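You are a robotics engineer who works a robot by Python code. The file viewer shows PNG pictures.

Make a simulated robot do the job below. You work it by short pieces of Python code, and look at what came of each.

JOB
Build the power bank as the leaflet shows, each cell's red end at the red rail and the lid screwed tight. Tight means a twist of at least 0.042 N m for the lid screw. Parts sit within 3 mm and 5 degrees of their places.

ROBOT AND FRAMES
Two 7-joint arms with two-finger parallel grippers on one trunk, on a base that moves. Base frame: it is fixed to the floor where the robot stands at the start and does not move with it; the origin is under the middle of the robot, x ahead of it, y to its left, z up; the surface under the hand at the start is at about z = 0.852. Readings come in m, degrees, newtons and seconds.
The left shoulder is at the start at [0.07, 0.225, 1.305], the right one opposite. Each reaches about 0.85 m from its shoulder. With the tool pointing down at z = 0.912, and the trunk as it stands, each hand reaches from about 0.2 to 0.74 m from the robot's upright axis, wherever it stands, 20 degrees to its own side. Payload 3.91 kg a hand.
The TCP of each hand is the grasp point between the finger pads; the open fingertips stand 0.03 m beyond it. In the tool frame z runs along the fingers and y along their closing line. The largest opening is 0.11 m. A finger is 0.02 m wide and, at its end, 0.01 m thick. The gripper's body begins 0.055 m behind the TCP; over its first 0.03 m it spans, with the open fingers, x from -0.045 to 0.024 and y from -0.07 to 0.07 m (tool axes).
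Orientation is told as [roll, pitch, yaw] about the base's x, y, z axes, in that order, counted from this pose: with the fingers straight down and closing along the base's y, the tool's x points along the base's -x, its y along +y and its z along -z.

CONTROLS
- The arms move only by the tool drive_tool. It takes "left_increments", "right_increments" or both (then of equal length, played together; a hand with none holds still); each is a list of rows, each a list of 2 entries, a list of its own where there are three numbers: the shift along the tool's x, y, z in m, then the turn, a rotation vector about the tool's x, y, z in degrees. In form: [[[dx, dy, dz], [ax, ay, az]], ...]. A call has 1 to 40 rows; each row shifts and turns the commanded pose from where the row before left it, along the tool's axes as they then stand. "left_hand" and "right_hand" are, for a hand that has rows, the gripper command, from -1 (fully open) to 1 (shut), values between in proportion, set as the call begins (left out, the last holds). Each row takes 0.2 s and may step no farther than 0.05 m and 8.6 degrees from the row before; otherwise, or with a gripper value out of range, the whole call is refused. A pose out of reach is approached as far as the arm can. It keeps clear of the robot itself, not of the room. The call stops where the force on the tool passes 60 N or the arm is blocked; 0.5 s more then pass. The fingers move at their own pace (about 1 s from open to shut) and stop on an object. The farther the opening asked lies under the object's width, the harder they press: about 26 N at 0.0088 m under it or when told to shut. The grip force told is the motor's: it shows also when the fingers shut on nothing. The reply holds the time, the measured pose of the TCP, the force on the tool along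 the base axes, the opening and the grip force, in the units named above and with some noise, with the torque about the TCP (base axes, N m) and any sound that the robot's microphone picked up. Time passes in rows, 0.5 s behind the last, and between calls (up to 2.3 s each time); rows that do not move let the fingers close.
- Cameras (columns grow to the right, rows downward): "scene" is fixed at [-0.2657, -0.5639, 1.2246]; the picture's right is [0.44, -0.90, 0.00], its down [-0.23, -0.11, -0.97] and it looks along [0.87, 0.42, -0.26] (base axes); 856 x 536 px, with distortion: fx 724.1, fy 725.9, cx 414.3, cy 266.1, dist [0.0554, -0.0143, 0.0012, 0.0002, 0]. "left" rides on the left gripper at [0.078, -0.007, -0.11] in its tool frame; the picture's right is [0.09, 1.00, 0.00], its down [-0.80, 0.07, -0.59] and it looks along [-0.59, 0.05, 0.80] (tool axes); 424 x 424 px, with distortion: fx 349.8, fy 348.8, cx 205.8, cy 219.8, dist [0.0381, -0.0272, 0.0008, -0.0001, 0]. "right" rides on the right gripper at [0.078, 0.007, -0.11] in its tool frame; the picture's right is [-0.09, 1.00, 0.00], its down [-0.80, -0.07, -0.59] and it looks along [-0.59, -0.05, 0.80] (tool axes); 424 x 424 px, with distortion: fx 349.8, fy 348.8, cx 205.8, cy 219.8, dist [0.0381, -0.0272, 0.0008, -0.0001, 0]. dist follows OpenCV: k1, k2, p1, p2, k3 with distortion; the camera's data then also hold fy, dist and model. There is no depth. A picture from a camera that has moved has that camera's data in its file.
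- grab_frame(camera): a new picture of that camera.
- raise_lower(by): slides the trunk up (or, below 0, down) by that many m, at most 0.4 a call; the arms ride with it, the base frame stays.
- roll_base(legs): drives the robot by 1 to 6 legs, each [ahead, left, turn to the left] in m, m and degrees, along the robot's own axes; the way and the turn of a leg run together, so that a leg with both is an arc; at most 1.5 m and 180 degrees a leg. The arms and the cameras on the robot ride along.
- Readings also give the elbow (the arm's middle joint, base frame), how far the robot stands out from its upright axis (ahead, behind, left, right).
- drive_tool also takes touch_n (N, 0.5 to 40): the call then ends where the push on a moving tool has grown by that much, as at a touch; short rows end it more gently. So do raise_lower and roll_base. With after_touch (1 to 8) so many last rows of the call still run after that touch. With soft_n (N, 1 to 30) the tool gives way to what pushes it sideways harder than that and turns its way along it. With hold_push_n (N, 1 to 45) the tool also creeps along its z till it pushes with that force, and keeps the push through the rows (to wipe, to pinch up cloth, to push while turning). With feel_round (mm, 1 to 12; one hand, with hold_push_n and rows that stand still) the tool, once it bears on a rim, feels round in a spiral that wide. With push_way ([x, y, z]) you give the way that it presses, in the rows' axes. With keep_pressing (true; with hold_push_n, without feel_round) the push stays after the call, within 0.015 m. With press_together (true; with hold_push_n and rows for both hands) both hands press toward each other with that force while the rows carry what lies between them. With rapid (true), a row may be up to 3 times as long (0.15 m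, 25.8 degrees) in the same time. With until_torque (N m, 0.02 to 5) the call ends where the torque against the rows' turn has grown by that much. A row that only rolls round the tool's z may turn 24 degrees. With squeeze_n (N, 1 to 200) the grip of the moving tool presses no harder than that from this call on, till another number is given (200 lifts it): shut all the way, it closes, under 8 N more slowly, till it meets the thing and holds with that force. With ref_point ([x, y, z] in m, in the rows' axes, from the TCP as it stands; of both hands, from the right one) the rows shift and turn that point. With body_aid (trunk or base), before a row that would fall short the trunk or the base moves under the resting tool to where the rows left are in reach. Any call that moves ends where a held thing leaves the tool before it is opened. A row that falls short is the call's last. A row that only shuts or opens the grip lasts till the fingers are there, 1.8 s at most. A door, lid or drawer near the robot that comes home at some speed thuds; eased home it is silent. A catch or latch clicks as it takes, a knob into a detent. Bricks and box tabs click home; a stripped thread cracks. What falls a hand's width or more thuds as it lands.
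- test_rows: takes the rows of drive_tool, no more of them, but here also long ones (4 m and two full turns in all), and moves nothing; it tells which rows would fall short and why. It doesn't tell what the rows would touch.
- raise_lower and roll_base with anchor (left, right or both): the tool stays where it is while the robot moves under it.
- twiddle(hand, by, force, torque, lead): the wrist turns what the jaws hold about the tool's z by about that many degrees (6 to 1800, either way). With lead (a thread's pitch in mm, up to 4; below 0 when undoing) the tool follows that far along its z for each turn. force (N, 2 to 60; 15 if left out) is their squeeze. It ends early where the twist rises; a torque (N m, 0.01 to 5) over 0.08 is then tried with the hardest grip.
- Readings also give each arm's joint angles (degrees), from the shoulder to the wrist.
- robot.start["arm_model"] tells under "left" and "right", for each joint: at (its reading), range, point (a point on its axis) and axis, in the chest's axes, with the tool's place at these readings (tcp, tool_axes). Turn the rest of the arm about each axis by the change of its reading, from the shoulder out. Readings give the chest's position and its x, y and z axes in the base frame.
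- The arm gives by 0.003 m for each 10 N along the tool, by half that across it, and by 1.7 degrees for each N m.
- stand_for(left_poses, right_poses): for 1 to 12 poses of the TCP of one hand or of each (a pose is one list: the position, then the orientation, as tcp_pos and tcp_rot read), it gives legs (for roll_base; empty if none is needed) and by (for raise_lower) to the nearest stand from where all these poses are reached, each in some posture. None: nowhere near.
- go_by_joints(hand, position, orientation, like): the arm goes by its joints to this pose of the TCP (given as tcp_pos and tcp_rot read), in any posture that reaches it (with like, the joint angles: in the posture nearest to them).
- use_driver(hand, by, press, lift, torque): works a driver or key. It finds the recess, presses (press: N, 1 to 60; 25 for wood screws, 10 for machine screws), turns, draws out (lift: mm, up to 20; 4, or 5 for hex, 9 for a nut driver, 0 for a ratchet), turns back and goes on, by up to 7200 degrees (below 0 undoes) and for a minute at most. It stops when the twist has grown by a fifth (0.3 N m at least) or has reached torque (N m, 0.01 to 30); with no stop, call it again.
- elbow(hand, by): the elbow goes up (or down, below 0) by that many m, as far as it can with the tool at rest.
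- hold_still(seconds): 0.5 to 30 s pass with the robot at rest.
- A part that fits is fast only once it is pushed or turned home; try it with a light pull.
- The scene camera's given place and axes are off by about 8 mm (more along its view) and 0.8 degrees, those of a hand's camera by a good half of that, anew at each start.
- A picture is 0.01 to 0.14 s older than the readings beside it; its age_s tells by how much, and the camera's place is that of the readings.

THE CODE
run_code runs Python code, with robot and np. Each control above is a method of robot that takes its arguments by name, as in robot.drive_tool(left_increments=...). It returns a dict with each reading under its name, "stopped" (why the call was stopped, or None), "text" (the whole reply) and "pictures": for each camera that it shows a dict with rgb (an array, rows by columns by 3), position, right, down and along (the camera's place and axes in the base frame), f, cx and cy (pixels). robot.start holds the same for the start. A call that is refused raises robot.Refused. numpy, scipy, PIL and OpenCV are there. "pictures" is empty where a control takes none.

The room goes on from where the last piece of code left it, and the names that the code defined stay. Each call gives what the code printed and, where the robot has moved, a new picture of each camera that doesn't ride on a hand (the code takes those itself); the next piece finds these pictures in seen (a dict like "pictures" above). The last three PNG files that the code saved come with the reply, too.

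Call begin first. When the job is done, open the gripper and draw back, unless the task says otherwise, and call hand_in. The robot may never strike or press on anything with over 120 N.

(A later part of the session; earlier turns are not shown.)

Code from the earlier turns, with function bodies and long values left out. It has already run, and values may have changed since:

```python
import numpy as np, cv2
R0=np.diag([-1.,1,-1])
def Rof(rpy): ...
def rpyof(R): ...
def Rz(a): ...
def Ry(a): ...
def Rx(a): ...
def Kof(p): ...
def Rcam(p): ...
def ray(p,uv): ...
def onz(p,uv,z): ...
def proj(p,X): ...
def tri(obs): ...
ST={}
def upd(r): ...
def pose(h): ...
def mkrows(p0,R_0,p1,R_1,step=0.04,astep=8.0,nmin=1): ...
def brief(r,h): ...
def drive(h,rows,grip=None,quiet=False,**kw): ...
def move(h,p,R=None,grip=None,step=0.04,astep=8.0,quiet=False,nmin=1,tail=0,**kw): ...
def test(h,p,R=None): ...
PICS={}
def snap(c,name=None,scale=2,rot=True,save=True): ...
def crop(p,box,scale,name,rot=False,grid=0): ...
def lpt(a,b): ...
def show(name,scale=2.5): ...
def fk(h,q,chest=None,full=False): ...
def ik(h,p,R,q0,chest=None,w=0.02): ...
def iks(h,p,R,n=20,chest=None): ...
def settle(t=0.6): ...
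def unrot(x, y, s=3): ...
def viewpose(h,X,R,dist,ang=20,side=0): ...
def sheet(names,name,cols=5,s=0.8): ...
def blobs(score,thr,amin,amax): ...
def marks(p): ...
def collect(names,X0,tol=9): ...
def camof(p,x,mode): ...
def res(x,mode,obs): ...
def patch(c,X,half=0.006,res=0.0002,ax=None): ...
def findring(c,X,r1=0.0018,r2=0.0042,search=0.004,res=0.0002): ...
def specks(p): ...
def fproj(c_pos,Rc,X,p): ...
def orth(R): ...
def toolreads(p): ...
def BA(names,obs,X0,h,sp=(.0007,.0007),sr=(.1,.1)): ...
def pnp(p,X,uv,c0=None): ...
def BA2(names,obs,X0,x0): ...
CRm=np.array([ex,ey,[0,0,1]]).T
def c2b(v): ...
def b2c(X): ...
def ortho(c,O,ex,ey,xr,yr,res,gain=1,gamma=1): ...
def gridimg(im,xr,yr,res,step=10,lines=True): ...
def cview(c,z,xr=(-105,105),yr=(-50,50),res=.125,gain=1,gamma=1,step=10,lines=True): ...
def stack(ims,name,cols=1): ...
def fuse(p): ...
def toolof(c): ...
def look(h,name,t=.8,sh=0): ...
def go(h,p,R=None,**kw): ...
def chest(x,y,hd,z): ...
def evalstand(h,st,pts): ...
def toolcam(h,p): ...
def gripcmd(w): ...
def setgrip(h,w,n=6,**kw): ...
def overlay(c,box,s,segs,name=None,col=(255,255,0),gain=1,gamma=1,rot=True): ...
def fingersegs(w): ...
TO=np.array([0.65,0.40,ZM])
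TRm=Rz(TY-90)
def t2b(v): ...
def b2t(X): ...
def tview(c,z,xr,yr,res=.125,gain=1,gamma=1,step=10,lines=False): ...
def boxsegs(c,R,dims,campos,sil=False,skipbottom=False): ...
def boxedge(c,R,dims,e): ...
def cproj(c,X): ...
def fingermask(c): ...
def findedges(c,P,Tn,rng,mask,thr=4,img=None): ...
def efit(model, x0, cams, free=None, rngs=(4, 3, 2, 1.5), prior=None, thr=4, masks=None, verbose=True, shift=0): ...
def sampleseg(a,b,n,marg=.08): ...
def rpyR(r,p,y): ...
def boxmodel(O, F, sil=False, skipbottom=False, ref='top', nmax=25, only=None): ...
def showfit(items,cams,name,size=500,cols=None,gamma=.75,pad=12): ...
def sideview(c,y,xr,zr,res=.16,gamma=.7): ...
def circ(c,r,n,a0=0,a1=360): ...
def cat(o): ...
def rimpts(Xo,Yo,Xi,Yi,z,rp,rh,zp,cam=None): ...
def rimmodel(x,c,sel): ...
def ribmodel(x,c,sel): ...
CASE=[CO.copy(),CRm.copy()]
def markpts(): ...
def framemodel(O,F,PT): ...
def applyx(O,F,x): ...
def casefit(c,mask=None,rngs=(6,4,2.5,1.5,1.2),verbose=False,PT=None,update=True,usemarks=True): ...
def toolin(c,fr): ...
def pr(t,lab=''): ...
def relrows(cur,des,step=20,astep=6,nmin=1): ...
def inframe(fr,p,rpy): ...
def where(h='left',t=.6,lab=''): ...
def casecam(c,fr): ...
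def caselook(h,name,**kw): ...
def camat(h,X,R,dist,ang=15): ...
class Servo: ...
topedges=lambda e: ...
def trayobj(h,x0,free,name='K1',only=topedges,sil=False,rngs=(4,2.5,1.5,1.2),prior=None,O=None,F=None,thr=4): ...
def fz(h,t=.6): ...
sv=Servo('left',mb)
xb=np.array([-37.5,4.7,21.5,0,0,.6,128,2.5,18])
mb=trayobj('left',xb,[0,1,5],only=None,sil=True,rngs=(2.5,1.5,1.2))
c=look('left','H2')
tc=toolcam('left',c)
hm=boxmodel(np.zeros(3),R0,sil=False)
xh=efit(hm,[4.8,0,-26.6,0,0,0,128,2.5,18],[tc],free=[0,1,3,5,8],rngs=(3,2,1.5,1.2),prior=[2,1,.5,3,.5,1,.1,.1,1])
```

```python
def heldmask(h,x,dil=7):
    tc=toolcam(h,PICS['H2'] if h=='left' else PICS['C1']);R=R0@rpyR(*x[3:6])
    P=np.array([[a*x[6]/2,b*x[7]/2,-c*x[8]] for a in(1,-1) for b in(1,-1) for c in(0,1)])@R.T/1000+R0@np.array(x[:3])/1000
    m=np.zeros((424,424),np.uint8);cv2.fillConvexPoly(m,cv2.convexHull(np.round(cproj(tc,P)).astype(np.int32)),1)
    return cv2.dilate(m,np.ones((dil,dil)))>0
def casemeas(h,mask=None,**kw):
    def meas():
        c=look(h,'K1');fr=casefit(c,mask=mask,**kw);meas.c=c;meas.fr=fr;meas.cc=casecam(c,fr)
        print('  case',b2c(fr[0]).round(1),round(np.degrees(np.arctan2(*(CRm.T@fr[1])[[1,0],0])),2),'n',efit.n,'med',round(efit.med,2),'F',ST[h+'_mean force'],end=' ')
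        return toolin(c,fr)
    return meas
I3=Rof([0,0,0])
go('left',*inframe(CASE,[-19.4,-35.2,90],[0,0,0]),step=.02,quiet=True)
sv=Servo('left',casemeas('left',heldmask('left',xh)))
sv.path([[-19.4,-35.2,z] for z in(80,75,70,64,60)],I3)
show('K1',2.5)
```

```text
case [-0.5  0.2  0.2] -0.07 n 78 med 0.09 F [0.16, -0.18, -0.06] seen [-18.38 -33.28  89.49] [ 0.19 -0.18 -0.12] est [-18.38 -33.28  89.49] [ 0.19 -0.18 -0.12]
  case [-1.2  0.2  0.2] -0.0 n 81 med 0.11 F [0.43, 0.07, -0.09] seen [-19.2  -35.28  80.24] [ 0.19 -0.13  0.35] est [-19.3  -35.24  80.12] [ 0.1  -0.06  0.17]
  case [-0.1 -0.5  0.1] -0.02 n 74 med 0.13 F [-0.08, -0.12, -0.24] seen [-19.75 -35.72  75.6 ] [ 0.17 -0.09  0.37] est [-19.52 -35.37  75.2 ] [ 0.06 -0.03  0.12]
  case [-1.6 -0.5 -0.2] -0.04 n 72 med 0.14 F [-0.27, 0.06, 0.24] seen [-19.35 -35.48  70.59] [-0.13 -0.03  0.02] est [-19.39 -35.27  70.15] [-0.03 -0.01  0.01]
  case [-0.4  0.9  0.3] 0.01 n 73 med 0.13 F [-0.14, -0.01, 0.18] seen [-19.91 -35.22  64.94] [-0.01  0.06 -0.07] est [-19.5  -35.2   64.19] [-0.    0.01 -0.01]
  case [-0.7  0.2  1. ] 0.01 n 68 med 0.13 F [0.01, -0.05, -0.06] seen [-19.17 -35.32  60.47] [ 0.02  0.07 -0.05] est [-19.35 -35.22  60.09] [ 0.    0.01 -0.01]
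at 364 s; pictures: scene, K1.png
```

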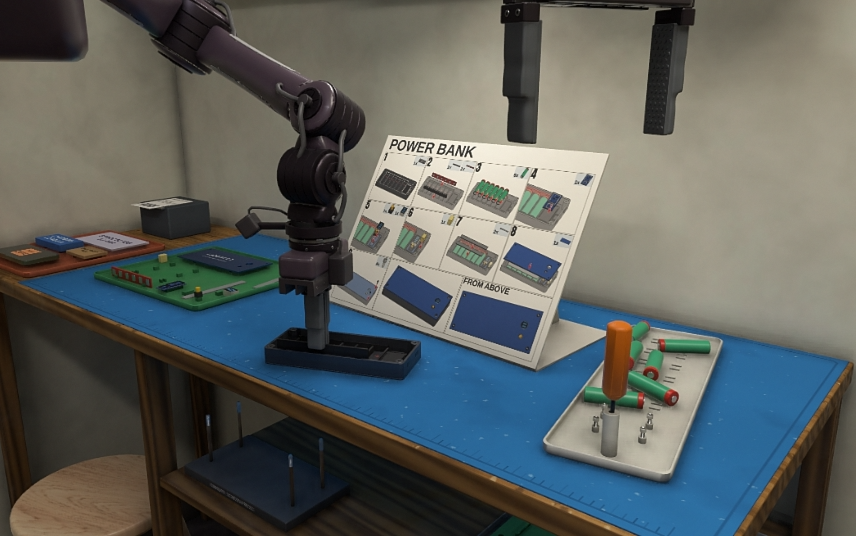

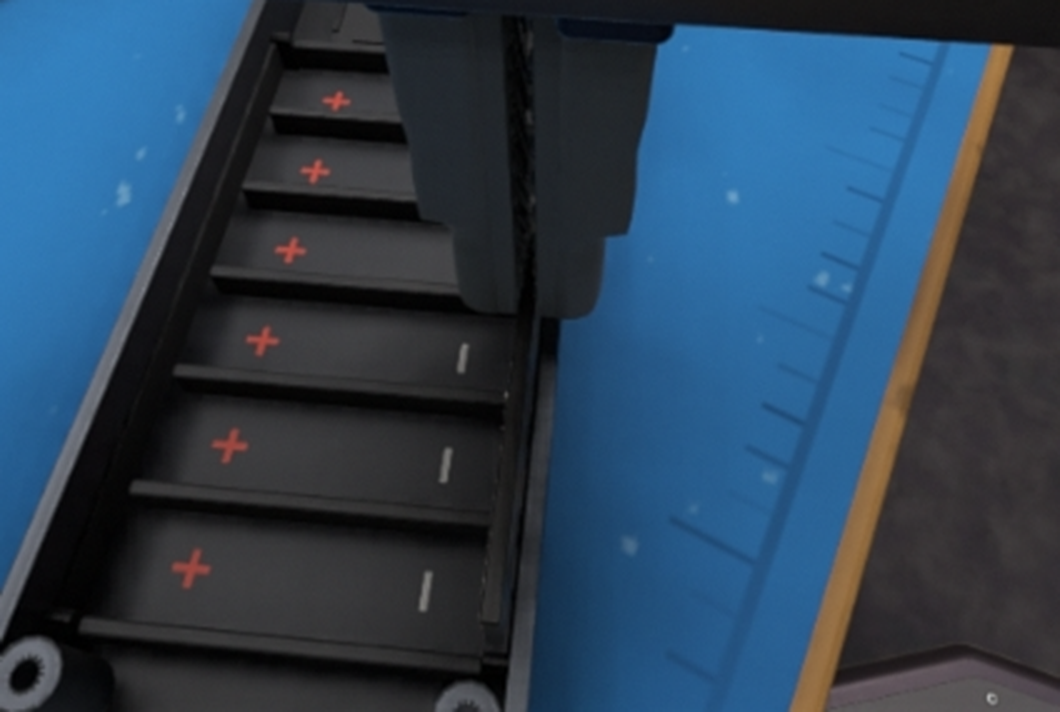

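```python
for z in(57,55,53):
    r=sv.to([-19.4,-35.2,z],I3,step=1,touch_n=3);sv.see()
    if r.get('stopped'): break
print(r['text'][-300:] if r.get('stopped') else '')
crop(PICS['K1'],(120,0,300,200),5,'a',rot=True)
```

```text
case [-1.1 -0.2  1.3] 0.02 n 64 med 0.12 F [0.01, -0.22, 0.21] seen [-19.01 -34.78  56.86] [-0.09  0.1  -0.03] est [-19.32 -35.12  56.97] [-0.02  0.02 -0.01]
  case [-1.1  0.6  0.9] 0.02 n 62 med 0.12 F [-0.01, -1.26, 0.14] seen [-19.77 -34.9   54.25] [-0.1  -0.04 -0.07] est [-19.47 -35.14  54.85] [-0.02 -0.01 -0.01]
  case [0.1 0.5 0.4] -0.02 n 59 med 0.16 F [0.14, -0.14, 0.17] seen [-19.35 -35.2   52.93] [-0.04  0.05 -0.  ] est [-19.39 -35.2   52.99] [-0.01  0.01 -0.  ]
at 369 s; pictures: scene, a.png
```

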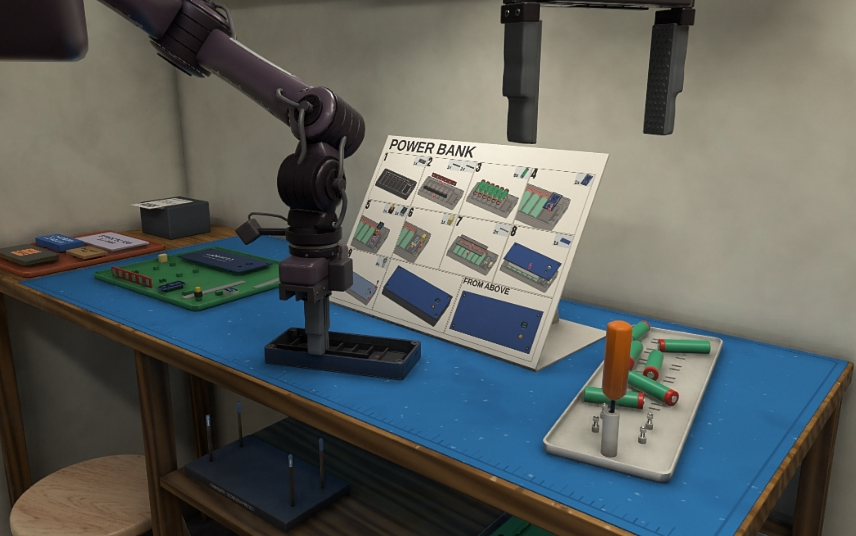

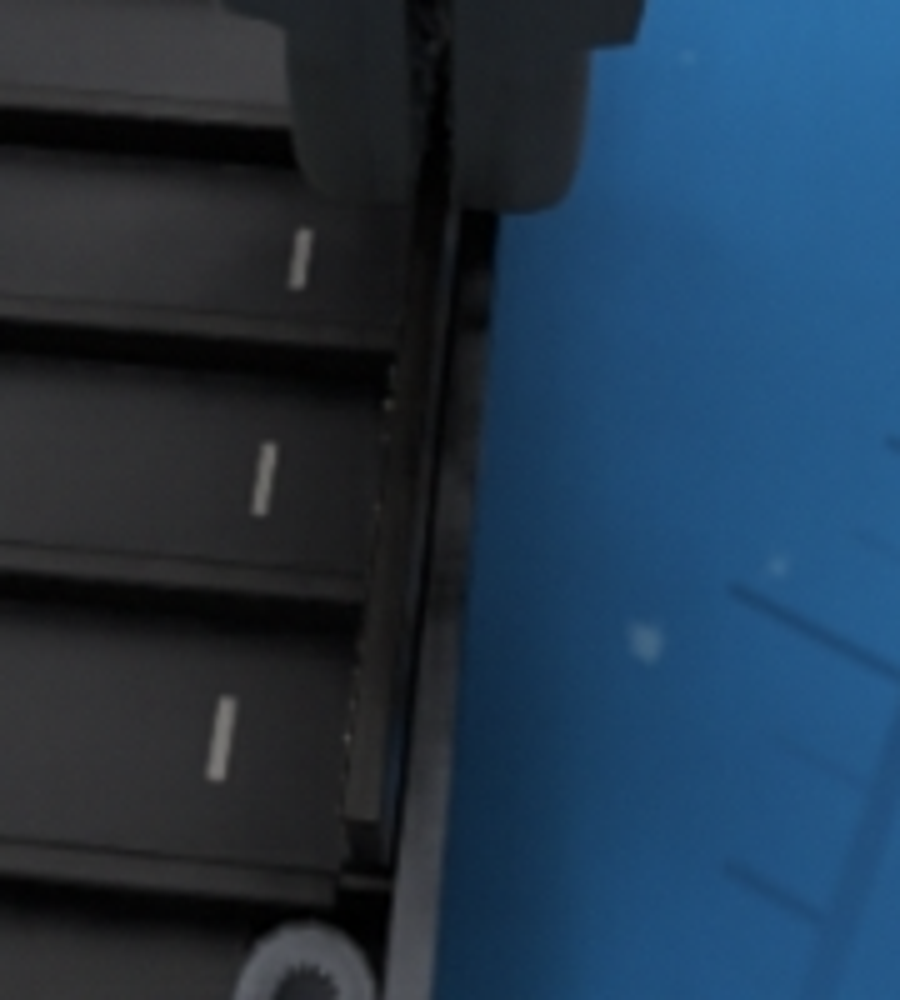

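```python
r=sv.to([-19.4,-35.2,50.5],I3,step=.5,touch_n=2.5,quiet=False);sv.see()
print(r['text'][:0])
r=setgrip('left',.008,n=4);print([l for l in r['text'].split('\n') if 'sound' in l or 'heard' in l or 'micro' in l])
sv.see()
crop(PICS['K1'],(120,0,300,200),5,'a',rot=True)
```

```text
left p=[ 0.4507 -0.0751  0.9053] rot=[0.0, 0.1, -81.5] F=[0.2, 0.5, -1.5] T=[0.0, 0.0, 0.0] open=0.002 gf=26.1 j=[59.5, 27.3, -98.5, 91.2, -67.0, -27.2, 104.2] STOP:stopped in row 2 (left hand): the force on the tool changed by as much as was asked; the commanded pose now lies on the row's line, as far along as the tool got
  case [-0.7  0.   0.3] 0.01 n 59 med 0.18 F [0.14, -0.05, 0.26] seen [-19.44 -34.69  52.38] [-0.06 -0.04 -0.06] est [-19.44 -34.69  52.38] [-0.06 -0.04 -0.06]

left p=[ 0.4505 -0.0753  0.9041] rot=[0.0, 0.0, -81.5] F=[0.0, 0.7, 0.5] T=[-0.01, 0.01, -0.03] open=0.0077 gf=0.1 j=[59.5, 27.4, -98.4, 91.3, -66.9, -27.3, 104.2]
[]
  case [-0.6  0.   0.3] -0.03 n 60 med 0.14 F [-0.08, 0.1, -0.1] seen [-19.05 -34.87  52.74] [-0.06  0.05 -0.02] est [-19.25 -34.78  52.56] [-0.06  0.01 -0.04]
at 373 s; pictures: scene, a.png
```

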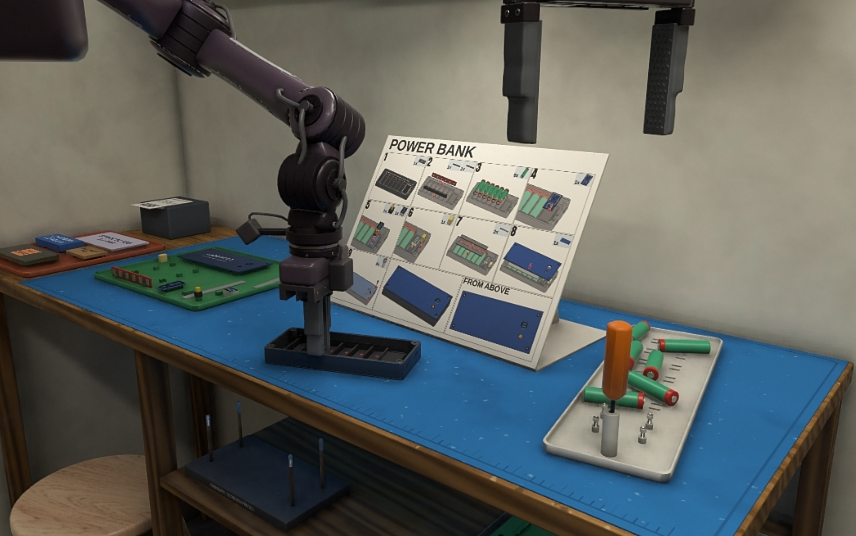

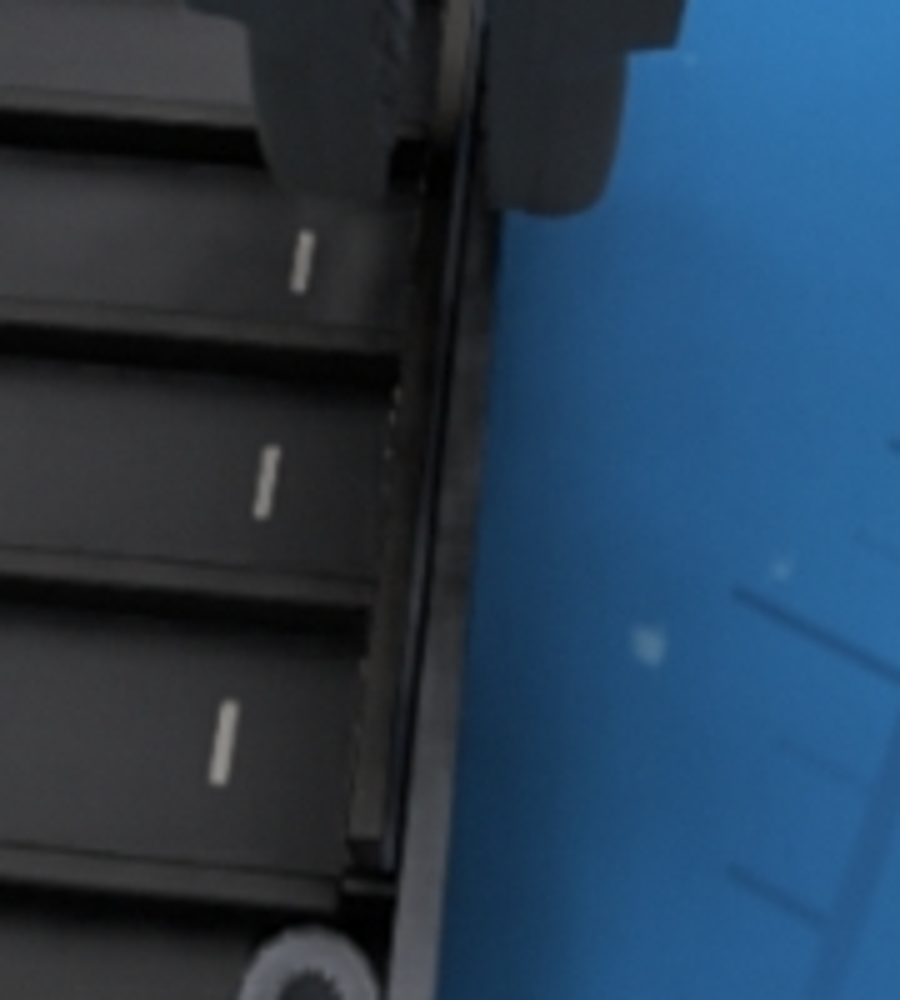

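```python
drive('left',[[[0,0,-.005],[0,0,0]]]*2+[[[0,0,-.02],[0,0,0]]],quiet=True)
setgrip('left',.11,n=1,quiet=True)
R=CASE[1]@Rof([0,-12,-90]);go('left',viewpose('left',c2b([-14.7,-35,12]),R,.2,ang=19),R,quiet=True,step=.03)
c=caselook('left','E5',verbose=True);print(b2c(c['position']))
def cside(c,y,xr,zr,res=.125,gain=1.5,gamma=.6,step=5):
    return gridimg(ortho(c,c2b([0,y,0]),CRm[:,0],CRm[:,2],xr,zr,res,gain,gamma),xr,zr,res,step,False)
stack([cside(c,-34,(-95,65),(-5,35),.11),cview(c,20,(-95,65),(-50,-15),.11,gain=1.5,gamma=.6,lines=False)],'a')
```

```text
case [ 0.31 -0.6  -0.28] [-0.    0.01 -0.01] n 114 med 0.08 vs marks [ 0.05  0.05  0.02 -0.    0.01 -0.03]
[-16.2549  69.4304 183.6839]
at 378 s; pictures: scene, a.png
```

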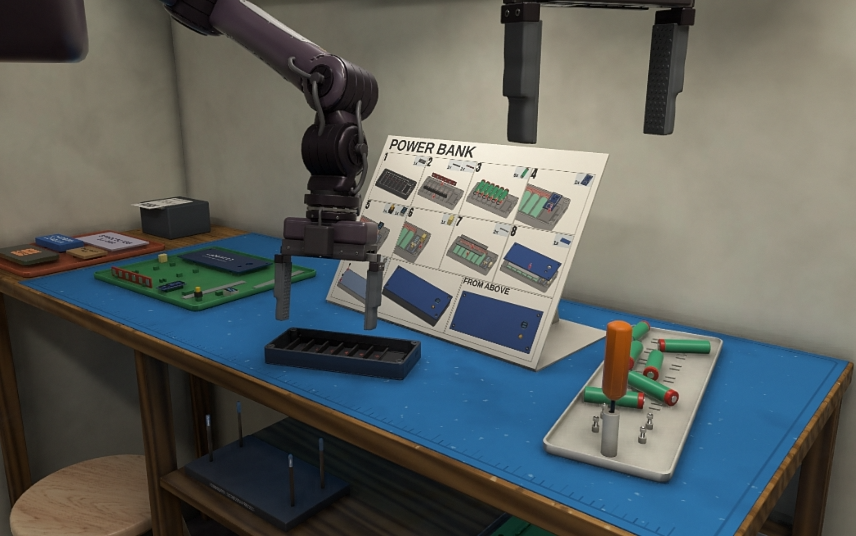

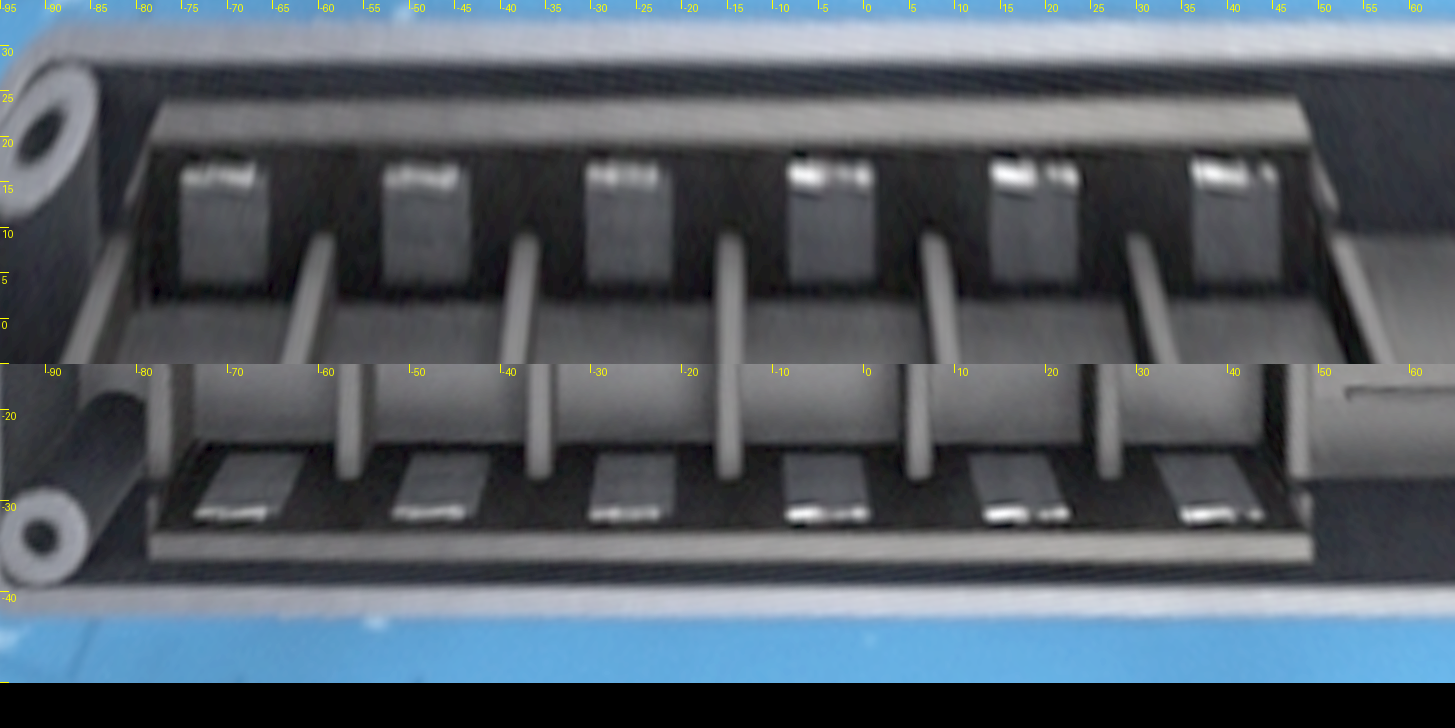

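```python
go('left',c2b([-40,20,130]),CASE[1]@Rof([0,0,-20]),quiet=True,step=.03)
xb=np.array([-37.2,-29.5,21.5,0,0,.6,128,2.5,17.5])
fr=applyx(TO,TRm,xb)
go('left',*inframe(fr,[-4,0,80],[0,0,0]),grip=gripcmd(.03),step=.03,quiet=True)
go('left',*inframe(fr,[-4,0,48],[0,0,0]),step=.02,quiet=True)
mb=trayobj('left',xb,[0,1,2,5],only=None,sil=True,prior=[3,3,.6,.1,.1,2,.5,.3,.3]);sv=Servo('left',mb)
sv.path([[-4,0,44],[-4,0,40],[-4,0,36]],I3)
showfit([(mb.m,mb.x)],[mb.c],'a',800,pad=40)
```

```text
obj [-37.84 -29.09  21.41   0.     0.     0.64 128.     2.5   17.5 ] n 79 med 0.19
seen [-4.7  -2.53 49.09] [-0.07  0.16  0.08] est [-4.7  -2.53 49.09] [-0.07  0.16  0.08]
  obj [-37.21 -28.85  21.75   0.     0.     0.46 128.     2.5   17.5 ] n 77 med 0.16
seen [-3.42  1.24 43.71] [ 0.19 -0.35  0.19] est [-3.71  0.62 43.86] [ 0.09 -0.17  0.09]
  obj [-37.24 -29.18  21.85   0.     0.     0.48 128.     2.5   17.5 ] n 74 med 0.17
seen [-3.79  0.32 40.97] [ 0.2  -0.35  0.17] est [-3.93  0.11 40.32] [ 0.07 -0.12  0.06]
  obj [-37.06 -28.67  21.63   0.     0.     0.49 128.     2.5   17.5 ] n 69 med 0.18
seen [-3.01  0.32 37.1 ] [-0.22 -0.   -0.4 ] est [-3.75  0.08 36.27] [-0.05 -0.   -0.1 ]
at 391 s; pictures: scene, a.png
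```

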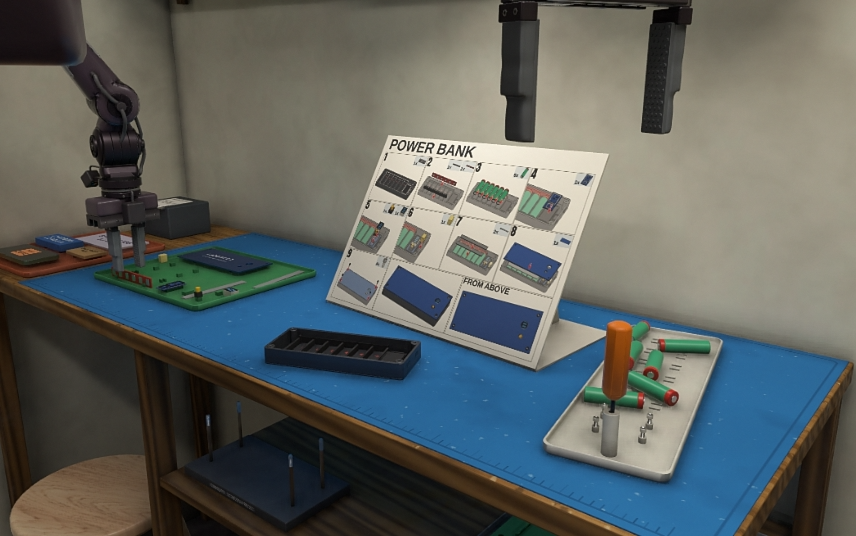

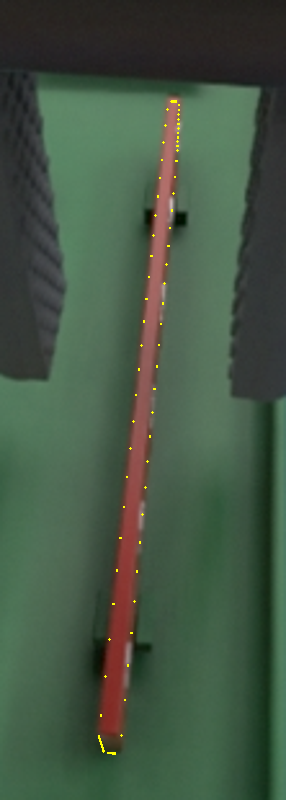

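```python
xb=np.array([-37.2,-29.0,21.6,0,0,.5,128,2.5,17.5])
mb=trayobj('left',xb,[0,1,5],only=None,sil=True,rngs=(2.5,1.5,1.2));sv.meas=mb
setgrip('left',.016,n=3,quiet=True)
sv.to([-4,0,26.2],I3,step=4,touch_n=4);sv.see()
tpre=sv.cur
r=setgrip('left',None,n=5);print(fz('left'))
r=drive('left',[[[0,0,-.003],[0,0,0]]]*4+[[[0,0,-.01],[0,0,0]]]*3)
go('left',[0.6,0.3,0.96],Rof([0,0,-95]),step=.02,quiet=True)
go('left',[0.53,0.09,0.95],CASE[1]@Rof([0,0,0]),step=.02)
c=look('left','H2');tc=toolcam('left',c)
xh=efit(hm,[-tpre[0][0],0,-tpre[0][2],0,0,0,128,2.5,17.5],[tc],free=[0,1,3,5,8],rngs=(3,2,1.5,1.2),prior=[2,1,.5,3,.5,1,.1,.1,1])
showfit([(hm,xh)],[tc],'a',900,pad=15)
```

```text
obj [-37.35 -29.31  21.6    0.     0.     0.34 128.     2.5   17.5 ] n 63 med 0.36
seen [-4.01  0.71 26.7 ] [-0.32 -0.02 -0.18] est [-4.    0.14 26.3 ] [-0.06 -0.   -0.04]
left p=[0.6326 0.4466 0.9006] rot=[-0.5, 0.0, -103.5] F=[-1.4, 1.4, -0.1] T=[0.03, 0.05, 0.06] open=0.0019 gf=25.6 j=[50.3, 91.0, -107.3, 79.6, -33.8, 9.4, 15.4]
[-1.1   0.4   0.43]
left p=[0.6323 0.4439 0.9418] rot=[-0.3, 0.0, -103.5] F=[0.0, 0.1, 0.7] T=[0.01, -0.01, 0.01] open=0.0019 gf=26.1 j=[52.5, 97.6, -102.6, 85.7, -40.6, 7.9, 13.0]
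left p=[0.5286 0.0897 0.9496] rot=[0.1, 0.0, -81.6] F=[0.0, 0.4, -0.9] T=[-0.02, 0.0, 0.02] open=0.0019 gf=26.6 j=[60.9, 63.4, -96.2, 112.0, -63.4, -23.7, 87.4]
efit [  3.48   0.21 -26.7   -0.3    0.     0.07 128.     2.5   17.37] n 64 med px 0.28
at 405 s; pictures: scene, a.png
```

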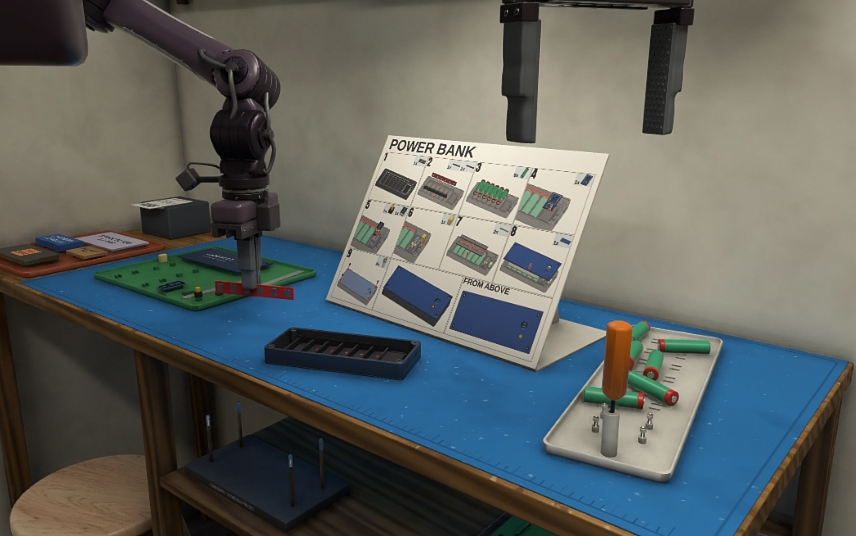

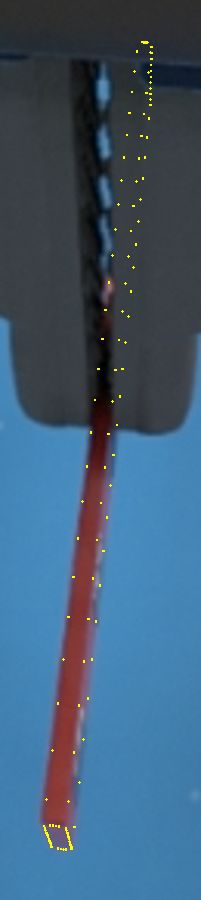

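```python
X,Y=-18.25,35.1
go('left',*inframe(CASE,[X,Y,90],[0,0,0]),step=.02,quiet=True)
sv=Servo('left',casemeas('left',heldmask('left',xh)))
sv.path([[X,Y,z] for z in(80,75,70,64,60)],I3)
for z in(57,55,53):
    r=sv.to([X,Y,z],I3,step=1,touch_n=3);sv.see()
    if r.get('stopped'): break
crop(PICS['K1'],(120,0,300,200),4,'a',rot=True)
```

```text
case [ 0.2 -0.2 -0. ] -0.09 n 58 med 0.11 F [0.12, 0.1, -0.3] seen [-18.26  33.82  92.88] [ 0.15  0.01 -0.1 ] est [-18.26  33.82  92.88] [ 0.15  0.01 -0.1 ]
  case [-1.1  0.5 -0.4] -0.12 n 55 med 0.09 F [-0.11, -0.21, -0.16] seen [-17.43  34.74  79.66] [-0.23  0.14  0.18] est [-17.84  34.92  79.83] [-0.11  0.07  0.09]
  case [-0.6 -0.3  0.1] -0.1 n 57 med 0.08 F [0.29, 0.03, -0.22] seen [-18.2   35.22  75.13] [-0.21  0.11  0.2 ] est [-18.23  35.14  75.04] [-0.07  0.04  0.07]
  case [-0.5 -0.7  0.6] -0.12 n 54 med 0.1 F [0.06, -0.01, -0.12] seen [-17.9   34.8   69.91] [-0.15  0.14  0.2 ] est [-18.16  35.02  69.98] [-0.04  0.03  0.05]
  case [-0.6 -0.6  0.7] -0.11 n 55 med 0.09 F [0.01, 0.06, -0.14] seen [-18.45  34.45  64.18] [-0.18 -0.25  0.22] est [-18.29  34.97  64.04] [-0.04 -0.05  0.04]
  case [ 0.  -0.4  0.2] -0.17 n 60 med 0.13 F [0.08, 0.0, -0.12] seen [-19.32  34.31  59.95] [-0.08 -0.25  0.23] est [-18.46  34.94  59.99] [-0.02 -0.05  0.05]
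  case [-0.3 -0.4  0.1] -0.16 n 52 med 0.1 F [-0.04, 0.89, -0.14] seen [-17.75  34.95  55.97] [-0.09 -0.19  0.22] est [-18.15  35.07  56.79] [-0.02 -0.04  0.04]
  case [ 0.3  0.2 -0.2] -0.14 n 54 med 0.1 F [0.76, -0.02, 0.4] seen [-18.19  34.53  54.5 ] [-0.02 -0.19 -0.22] est [-18.24  34.99  54.9 ] [-0.   -0.04 -0.04]
left p=[ 0.5202 -0.0681  0.9055] rot=[-0.1, -0.1, -81.8] F=[-0.4, 0.1, -0.8] T=[0.01, -0.04, 0.04] open=0.0019 gf=25.6 j=[60.4, 31.9, -94.8, 85.2, -66.2, -23.0, 93.0] STOP:stopped in row 2 (left hand): the force on the tool changed by as much as was asked; the commanded pose now lies on the row's line, as far along as the tool got
  case [-0.4  0.  -0.3] -0.19 n 50 med 0.11 F [0.42, 0.17, -0.34] seen [-17.7   35.01  53.21] [-0.06 -0.1  -0.2 ] est [-17.7   35.01  53.21] [-0.06 -0.1  -0.2 ]
at 420 s; pictures: scene, a.png
```

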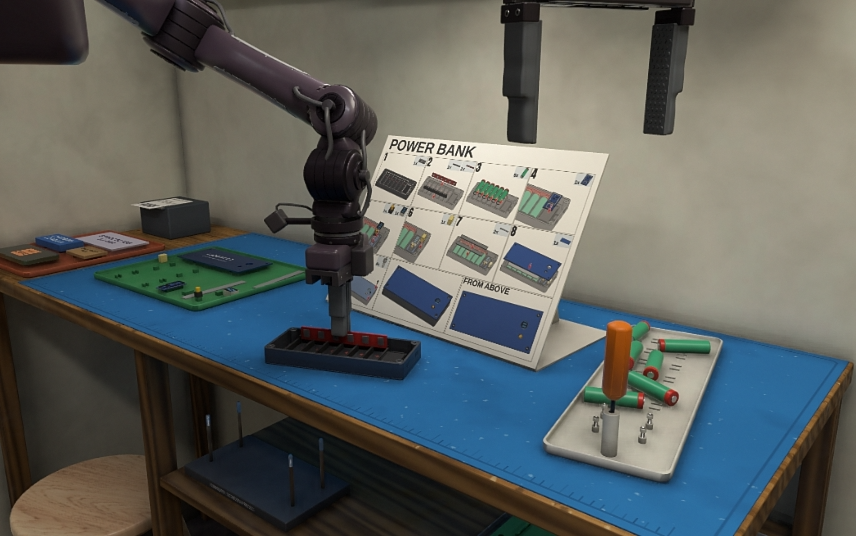

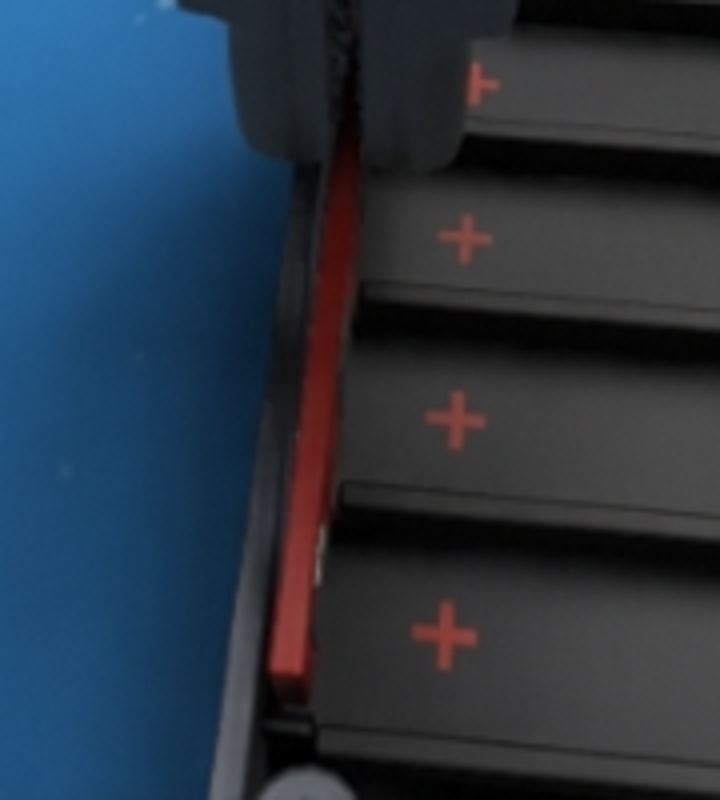

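```python
r=setgrip('left',.008,n=4)
drive('left',[[[0,0,-.005],[0,0,0]]]*2+[[[0,0,-.02],[0,0,0]]],quiet=True)
setgrip('left',.11,n=1,quiet=True)
R=CASE[1]@Rof([0,-8,60]);go('left',viewpose('left',c2b([-14.7,35,12]),R,.2,ang=19),R,quiet=True,step=.03)
c=caselook('left','E6',verbose=True);print(b2c(c['position']))
stack([cside(c,34,(-95,65),(-5,35),.11),cview(c,19.5,(-95,65),(15,50),.11,gain=1.5,gamma=.6,lines=False)],'a')
```

```text
left p=[ 0.5199 -0.0663  0.9055] rot=[-0.1, 0.0, -81.7] F=[-0.5, 0.1, 1.8] T=[0.01, 0.03, 0.0] open=0.008 gf=0.1 j=[60.4, 31.8, -94.9, 84.9, -66.2, -22.9, 92.9]
case [-0.73  0.45  0.89] [ 0.    0.01 -0.16] n 82 med 0.12 vs marks [-0.14  0.03  0.03  0.    0.01  0.01]
[-58.3461 -44.7549 191.6103]
at 427 s; pictures: scene, a.png
```

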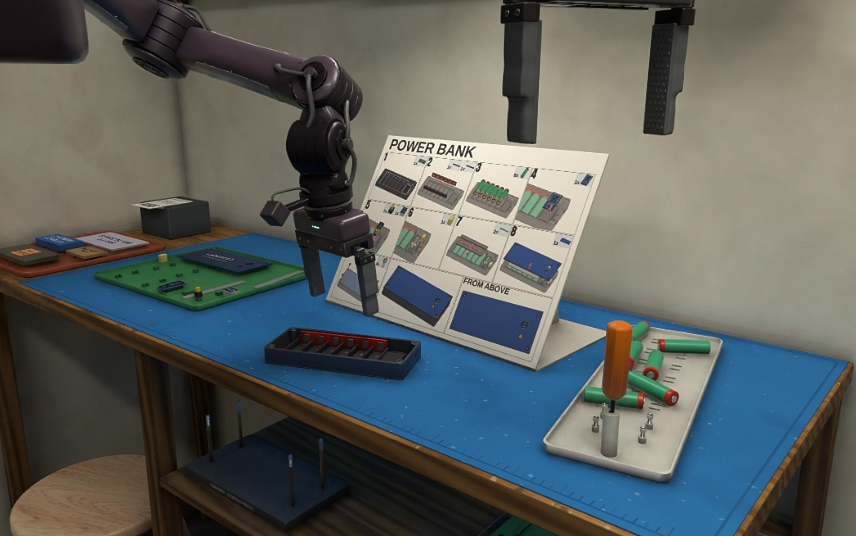

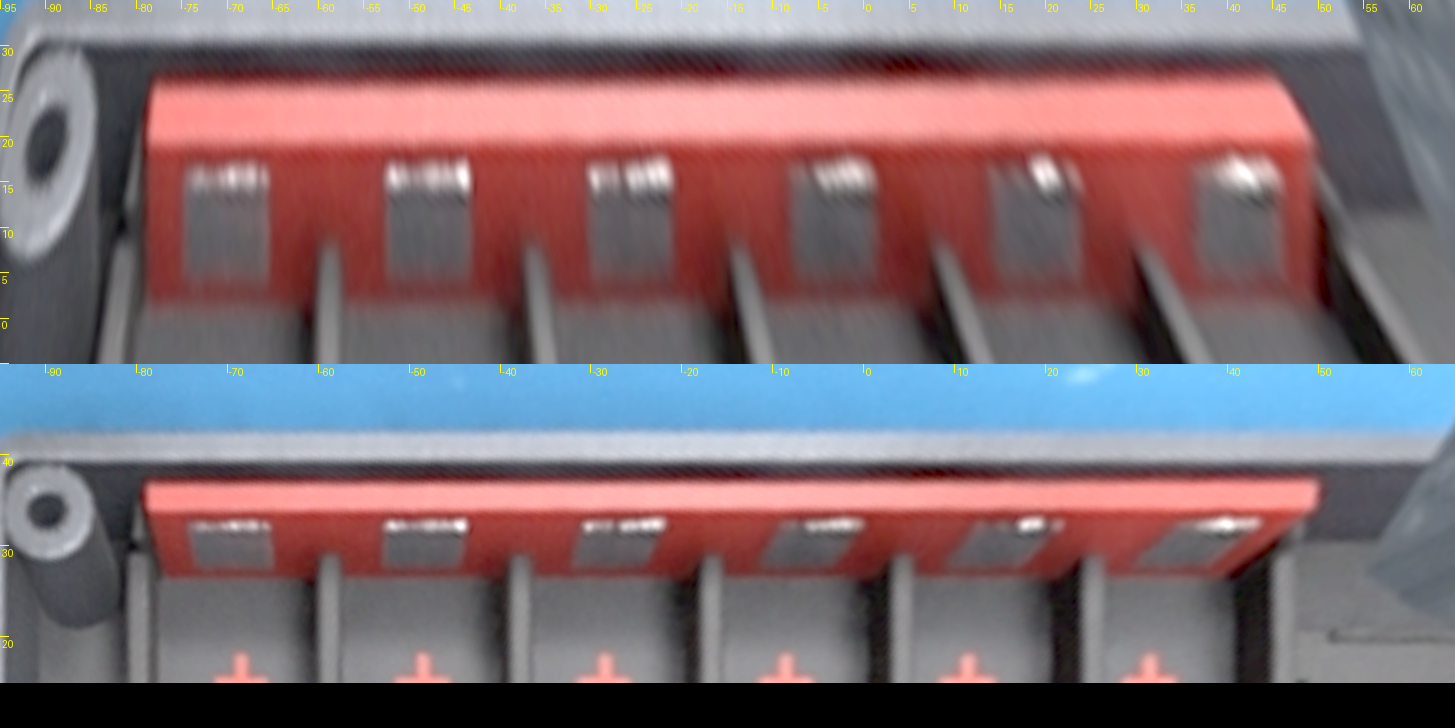

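```python
pts=[(.76,-.45,.885),(.76,-.47,.98),(.6,-.43,.885),(.5,-.45,.885),(.41,-.45,1.0),(.5,-.13,.89),(.48,-.02,.89),(.51,0,1.0),(.44,0,1.0),(.47,-.18,1.0)]
for st in[(.03,-.15,0),(.03,-.15,12),(.02,-.2,10),(.02,-.2,20),(.02,-.22,0),(.01,-.25,20)]:
    for z in(1.36,):
        print(st,z,evalstand('right',st+(z,),pts))
print(ST['robot x, y, heading'],ST['chest position'])
```

```text
(0.03, -0.15, 0) 1.36 ['X', 'X', '21(31,53)', '22(51,83)', '12(70,117)', '18(2,66)', '5(-18,40)', '0(-23,48)', '5(-18,69)', '21(13,96)']
(0.03, -0.15, 12) 1.36 ['X', 'X', '22(53,69)', '24(70,93)', '19(99,125)', '21(20,81)', '18(-0,64)', '18(-4,69)', '20(-3,84)', '20(31,108)']
(0.02, -0.2, 10) 1.36 ['X', 'X', '22(43,65)', '23(60,91)', '10(78,124)', '19(7,67)', '8(-15,39)', '4(-19,47)', '8(-15,67)', '21(18,98)']
(0.02, -0.2, 20) 1.36 ['X', '1(29,22)', '23(60,75)', '26(75,98)', '13(101,131)', '21(22,80)', '18(1,60)', '18(-2,65)', '20(-1,80)', '19(33,107)']
(0.02, -0.22, 0) 1.36 ['X', 'X', '20(22,50)', '22(41,83)', '15(55,117)', '10(-13,44)', 'X', 'X', 'X', '20(1,84)']
(0.01, -0.25, 20) 1.36 ['X', 'X', '22(53,73)', '24(68,97)', '10(85,129)', '20(12,68)', '11(-12,37)', '9(-14,45)', '12(-11,64)', '20(24,98)']
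[0.0909, 0.0766, -35.5] [0.0964, 0.0729, 1.4116]
at 427 s; pictures: none, as the robot has not moved
```

```python
for st in[(.02,-.2,32),(.02,-.22,38),(.01,-.25,35),(.01,-.25,45)]:
    for z in(1.36,1.42):
        print(st,z,evalstand('right',st+(z,),pts))
print(evalstand('left',(.02,-.22,38,1.38),[(.47,-.05,.89),(.49,-.12,.89)]))
```

```text
(0.02, -0.2, 32) 1.36 ['17(43,21)', '16(56,34)', '27(78,84)', '39(92,105)', '9(117,135)', '21(41,92)', '21(20,76)', '20(18,82)', '21(16,94)', '16(53,117)']
(0.02, -0.2, 32) 1.42 ['X', '23(48,25)', '33(71,74)', '44(82,95)', '17(107,127)', '24(38,81)', '22(17,64)', '20(17,74)', '20(16,86)', '18(53,110)']
(0.02, -0.22, 38) 1.36 ['26(54,28)', '15(67,43)', '32(85,88)', '36(98,108)', '6(123,138)', '21(47,94)', '21(25,79)', '19(24,84)', '20(22,96)', '14(60,119)']
(0.02, -0.22, 38) 1.42 ['10(44,17)', '23(60,33)', '37(77,78)', '46(87,98)', '14(112,130)', '25(43,84)', '22(23,67)', '20(23,77)', '20(21,88)', '18(58,112)']
(0.01, -0.25, 35) 1.36 ['20(43,22)', '16(56,37)', '26(77,85)', '37(89,106)', '7(114,137)', '21(36,85)', '20(15,66)', '19(13,72)', '20(12,84)', '17(48,112)']
(0.01, -0.25, 35) 1.42 ['X', '25(49,27)', '32(69,74)', '41(80,96)', '15(104,129)', '23(33,74)', '21(11,52)', '19(12,63)', '20(12,77)', '19(47,105)']
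(0.01, -0.25, 45) 1.36 ['28(62,32)', '15(75,46)', '39(91,91)', '34(102,110)', '5(127,139)', '22(52,94)', '21(31,79)', '18(30,84)', '20(28,95)', '13(66,119)']
(0.01, -0.25, 45) 1.42 ['17(51,19)', '23(69,37)', '42(81,80)', '44(91,100)', '13(115,131)', '25(48,84)', '23(28,67)', '20(29,77)', '20(27,88)', '18(64,112)']
['3(-20,35)', 'X']
at 427 s; pictures: none, as the robot has not moved
```

```python
def rob(p):
    x,y,hd=ST['robot x, y, heading'];return np.array([x,y,0])+Rz(hd)@np.array(p,float)
def robR(yaw): return Rof([0,0,ST['robot x, y, heading'][2]+yaw])
def standat(x,y,hd):
    x0,y0,h0=ST['robot x, y, heading'];d=Rz(-h0)@np.array([x-x0,y-y0,0])
    r=upd(robot.roll_base(legs=[[float(d[0]),float(d[1]),0],[0,0,float(hd-h0)]]));print(r['robot x, y, heading'],r['stopped'],r['left_tcp_pos'],r['right_tcp_pos'])
go('left',rob([.42,.15,1.15]),robR(-60),step=.03)
standat(.02,-.22,38)
```

```text
left p=[ 0.518  -0.0448  1.1488] rot=[0.3, 0.1, -95.5] F=[0.3, -0.5, 0.3] T=[0.01, -0.02, 0.03] open=0.1099 gf=0.1 j=[109.2, 39.9, -111.3, 116.8, -75.8, 8.7, 105.3]
[0.0249, -0.2112, 37.8] None [0.2665, 0.1617, 1.1486] [0.579, -0.2395, 1.2112]
at 435 s; pictures: scene
```

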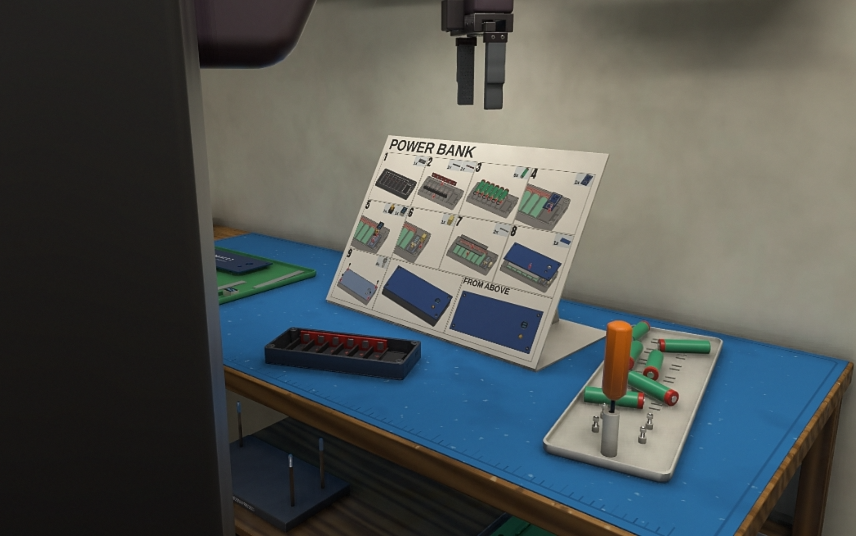

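```python
print(test('right',[0.53,-0.33,1.1],Rof([0,0,110])))
go('right',[0.53,-0.33,1.1],Rof([0,0,110]),step=.03)
go('right',[0.58,-0.47,1.06],Rof([0,0,90]),step=.03)
look('right','W0',sh=3)
```

```text
right hand would fall short: row 3, 4 (row 3: joint 3, 5 at its end (1 is at the shoulder); short by 0.02 m and 2.0 degrees; another posture of the arm reaches the last pose; with body_aid the robot looks for a place from which the rows are in reach)
Traceback (most recent call last):
  File "code55", line 3, in <module>
    go('right',[0.53,-0.33,1.1],Rof([0,0,110]),step=.03)
    ~~^^^^^^^^^^^^^^^^^^^^^^^^^^^^^^^^^^^^^^^^^^^^^^^^^^
  File "code24", line 4, in go
    if 'every' not in t: raise RuntimeError(t)
                         ^^^^^^^^^^^^^^^^^^^^^
RuntimeError: right hand would fall short: row 3, 4 (row 3: joint 3, 5 at its end (1 is at the shoulder); short by 0.02 m and 2.0 degrees; another posture of the arm reaches the last pose; with body_aid the robot looks for a place from which the rows are in reach)
at 435 s; pictures: scene
```

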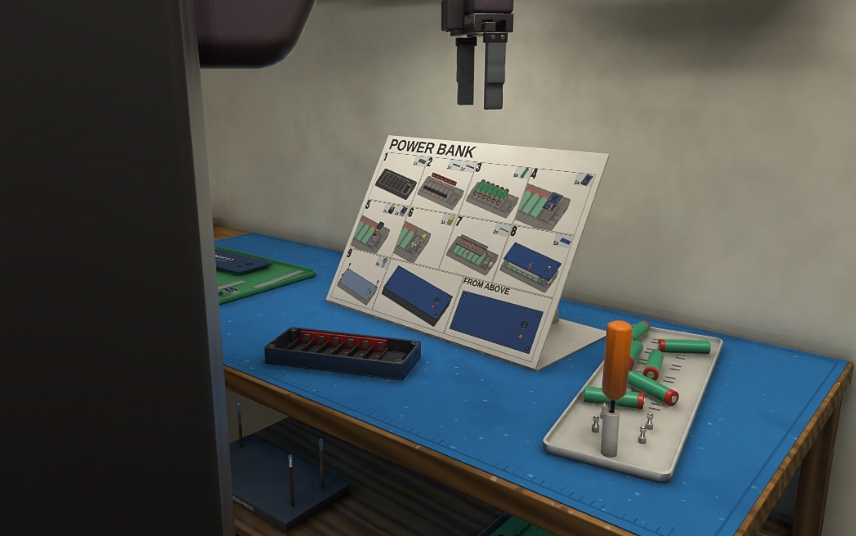

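```python
go('right',[0.52,-0.22,1.03],Rof([0,0,110]),step=.03,quiet=True)
go('right',[0.53,-0.42,1.02],Rof([0,0,90]),step=.03,quiet=True)
go('right',[0.57,-0.48,1.02],Rof([0,0,0]),step=.03)
look('right','W0',sh=3)
go('right',[0.68,-0.50,1.02],Rof([0,0,0]),step=.03)
look('right','W1',sh=3)
```

```text
right p=[ 0.5689 -0.4817  1.0204] rot=[0.1, 0.3, -0.2] F=[-0.9, 0.3, -0.4] T=[0.01, -0.01, 0.01] open=0.11 gf=0.1 j=[98.7, 107.8, -119.9, 102.1, -69.3, -6.9, 121.6]
right p=[ 0.6793 -0.4986  1.0212] rot=[0.0, -0.1, -0.4] F=[-0.2, -0.1, 0.5] T=[0.02, -0.04, -0.02] open=0.11 gf=0.1 j=[96.2, 89.1, -121.3, 74.7, -65.4, 6.4, 115.2]
at 445 s; pictures: scene, W0.png, W1.png
```

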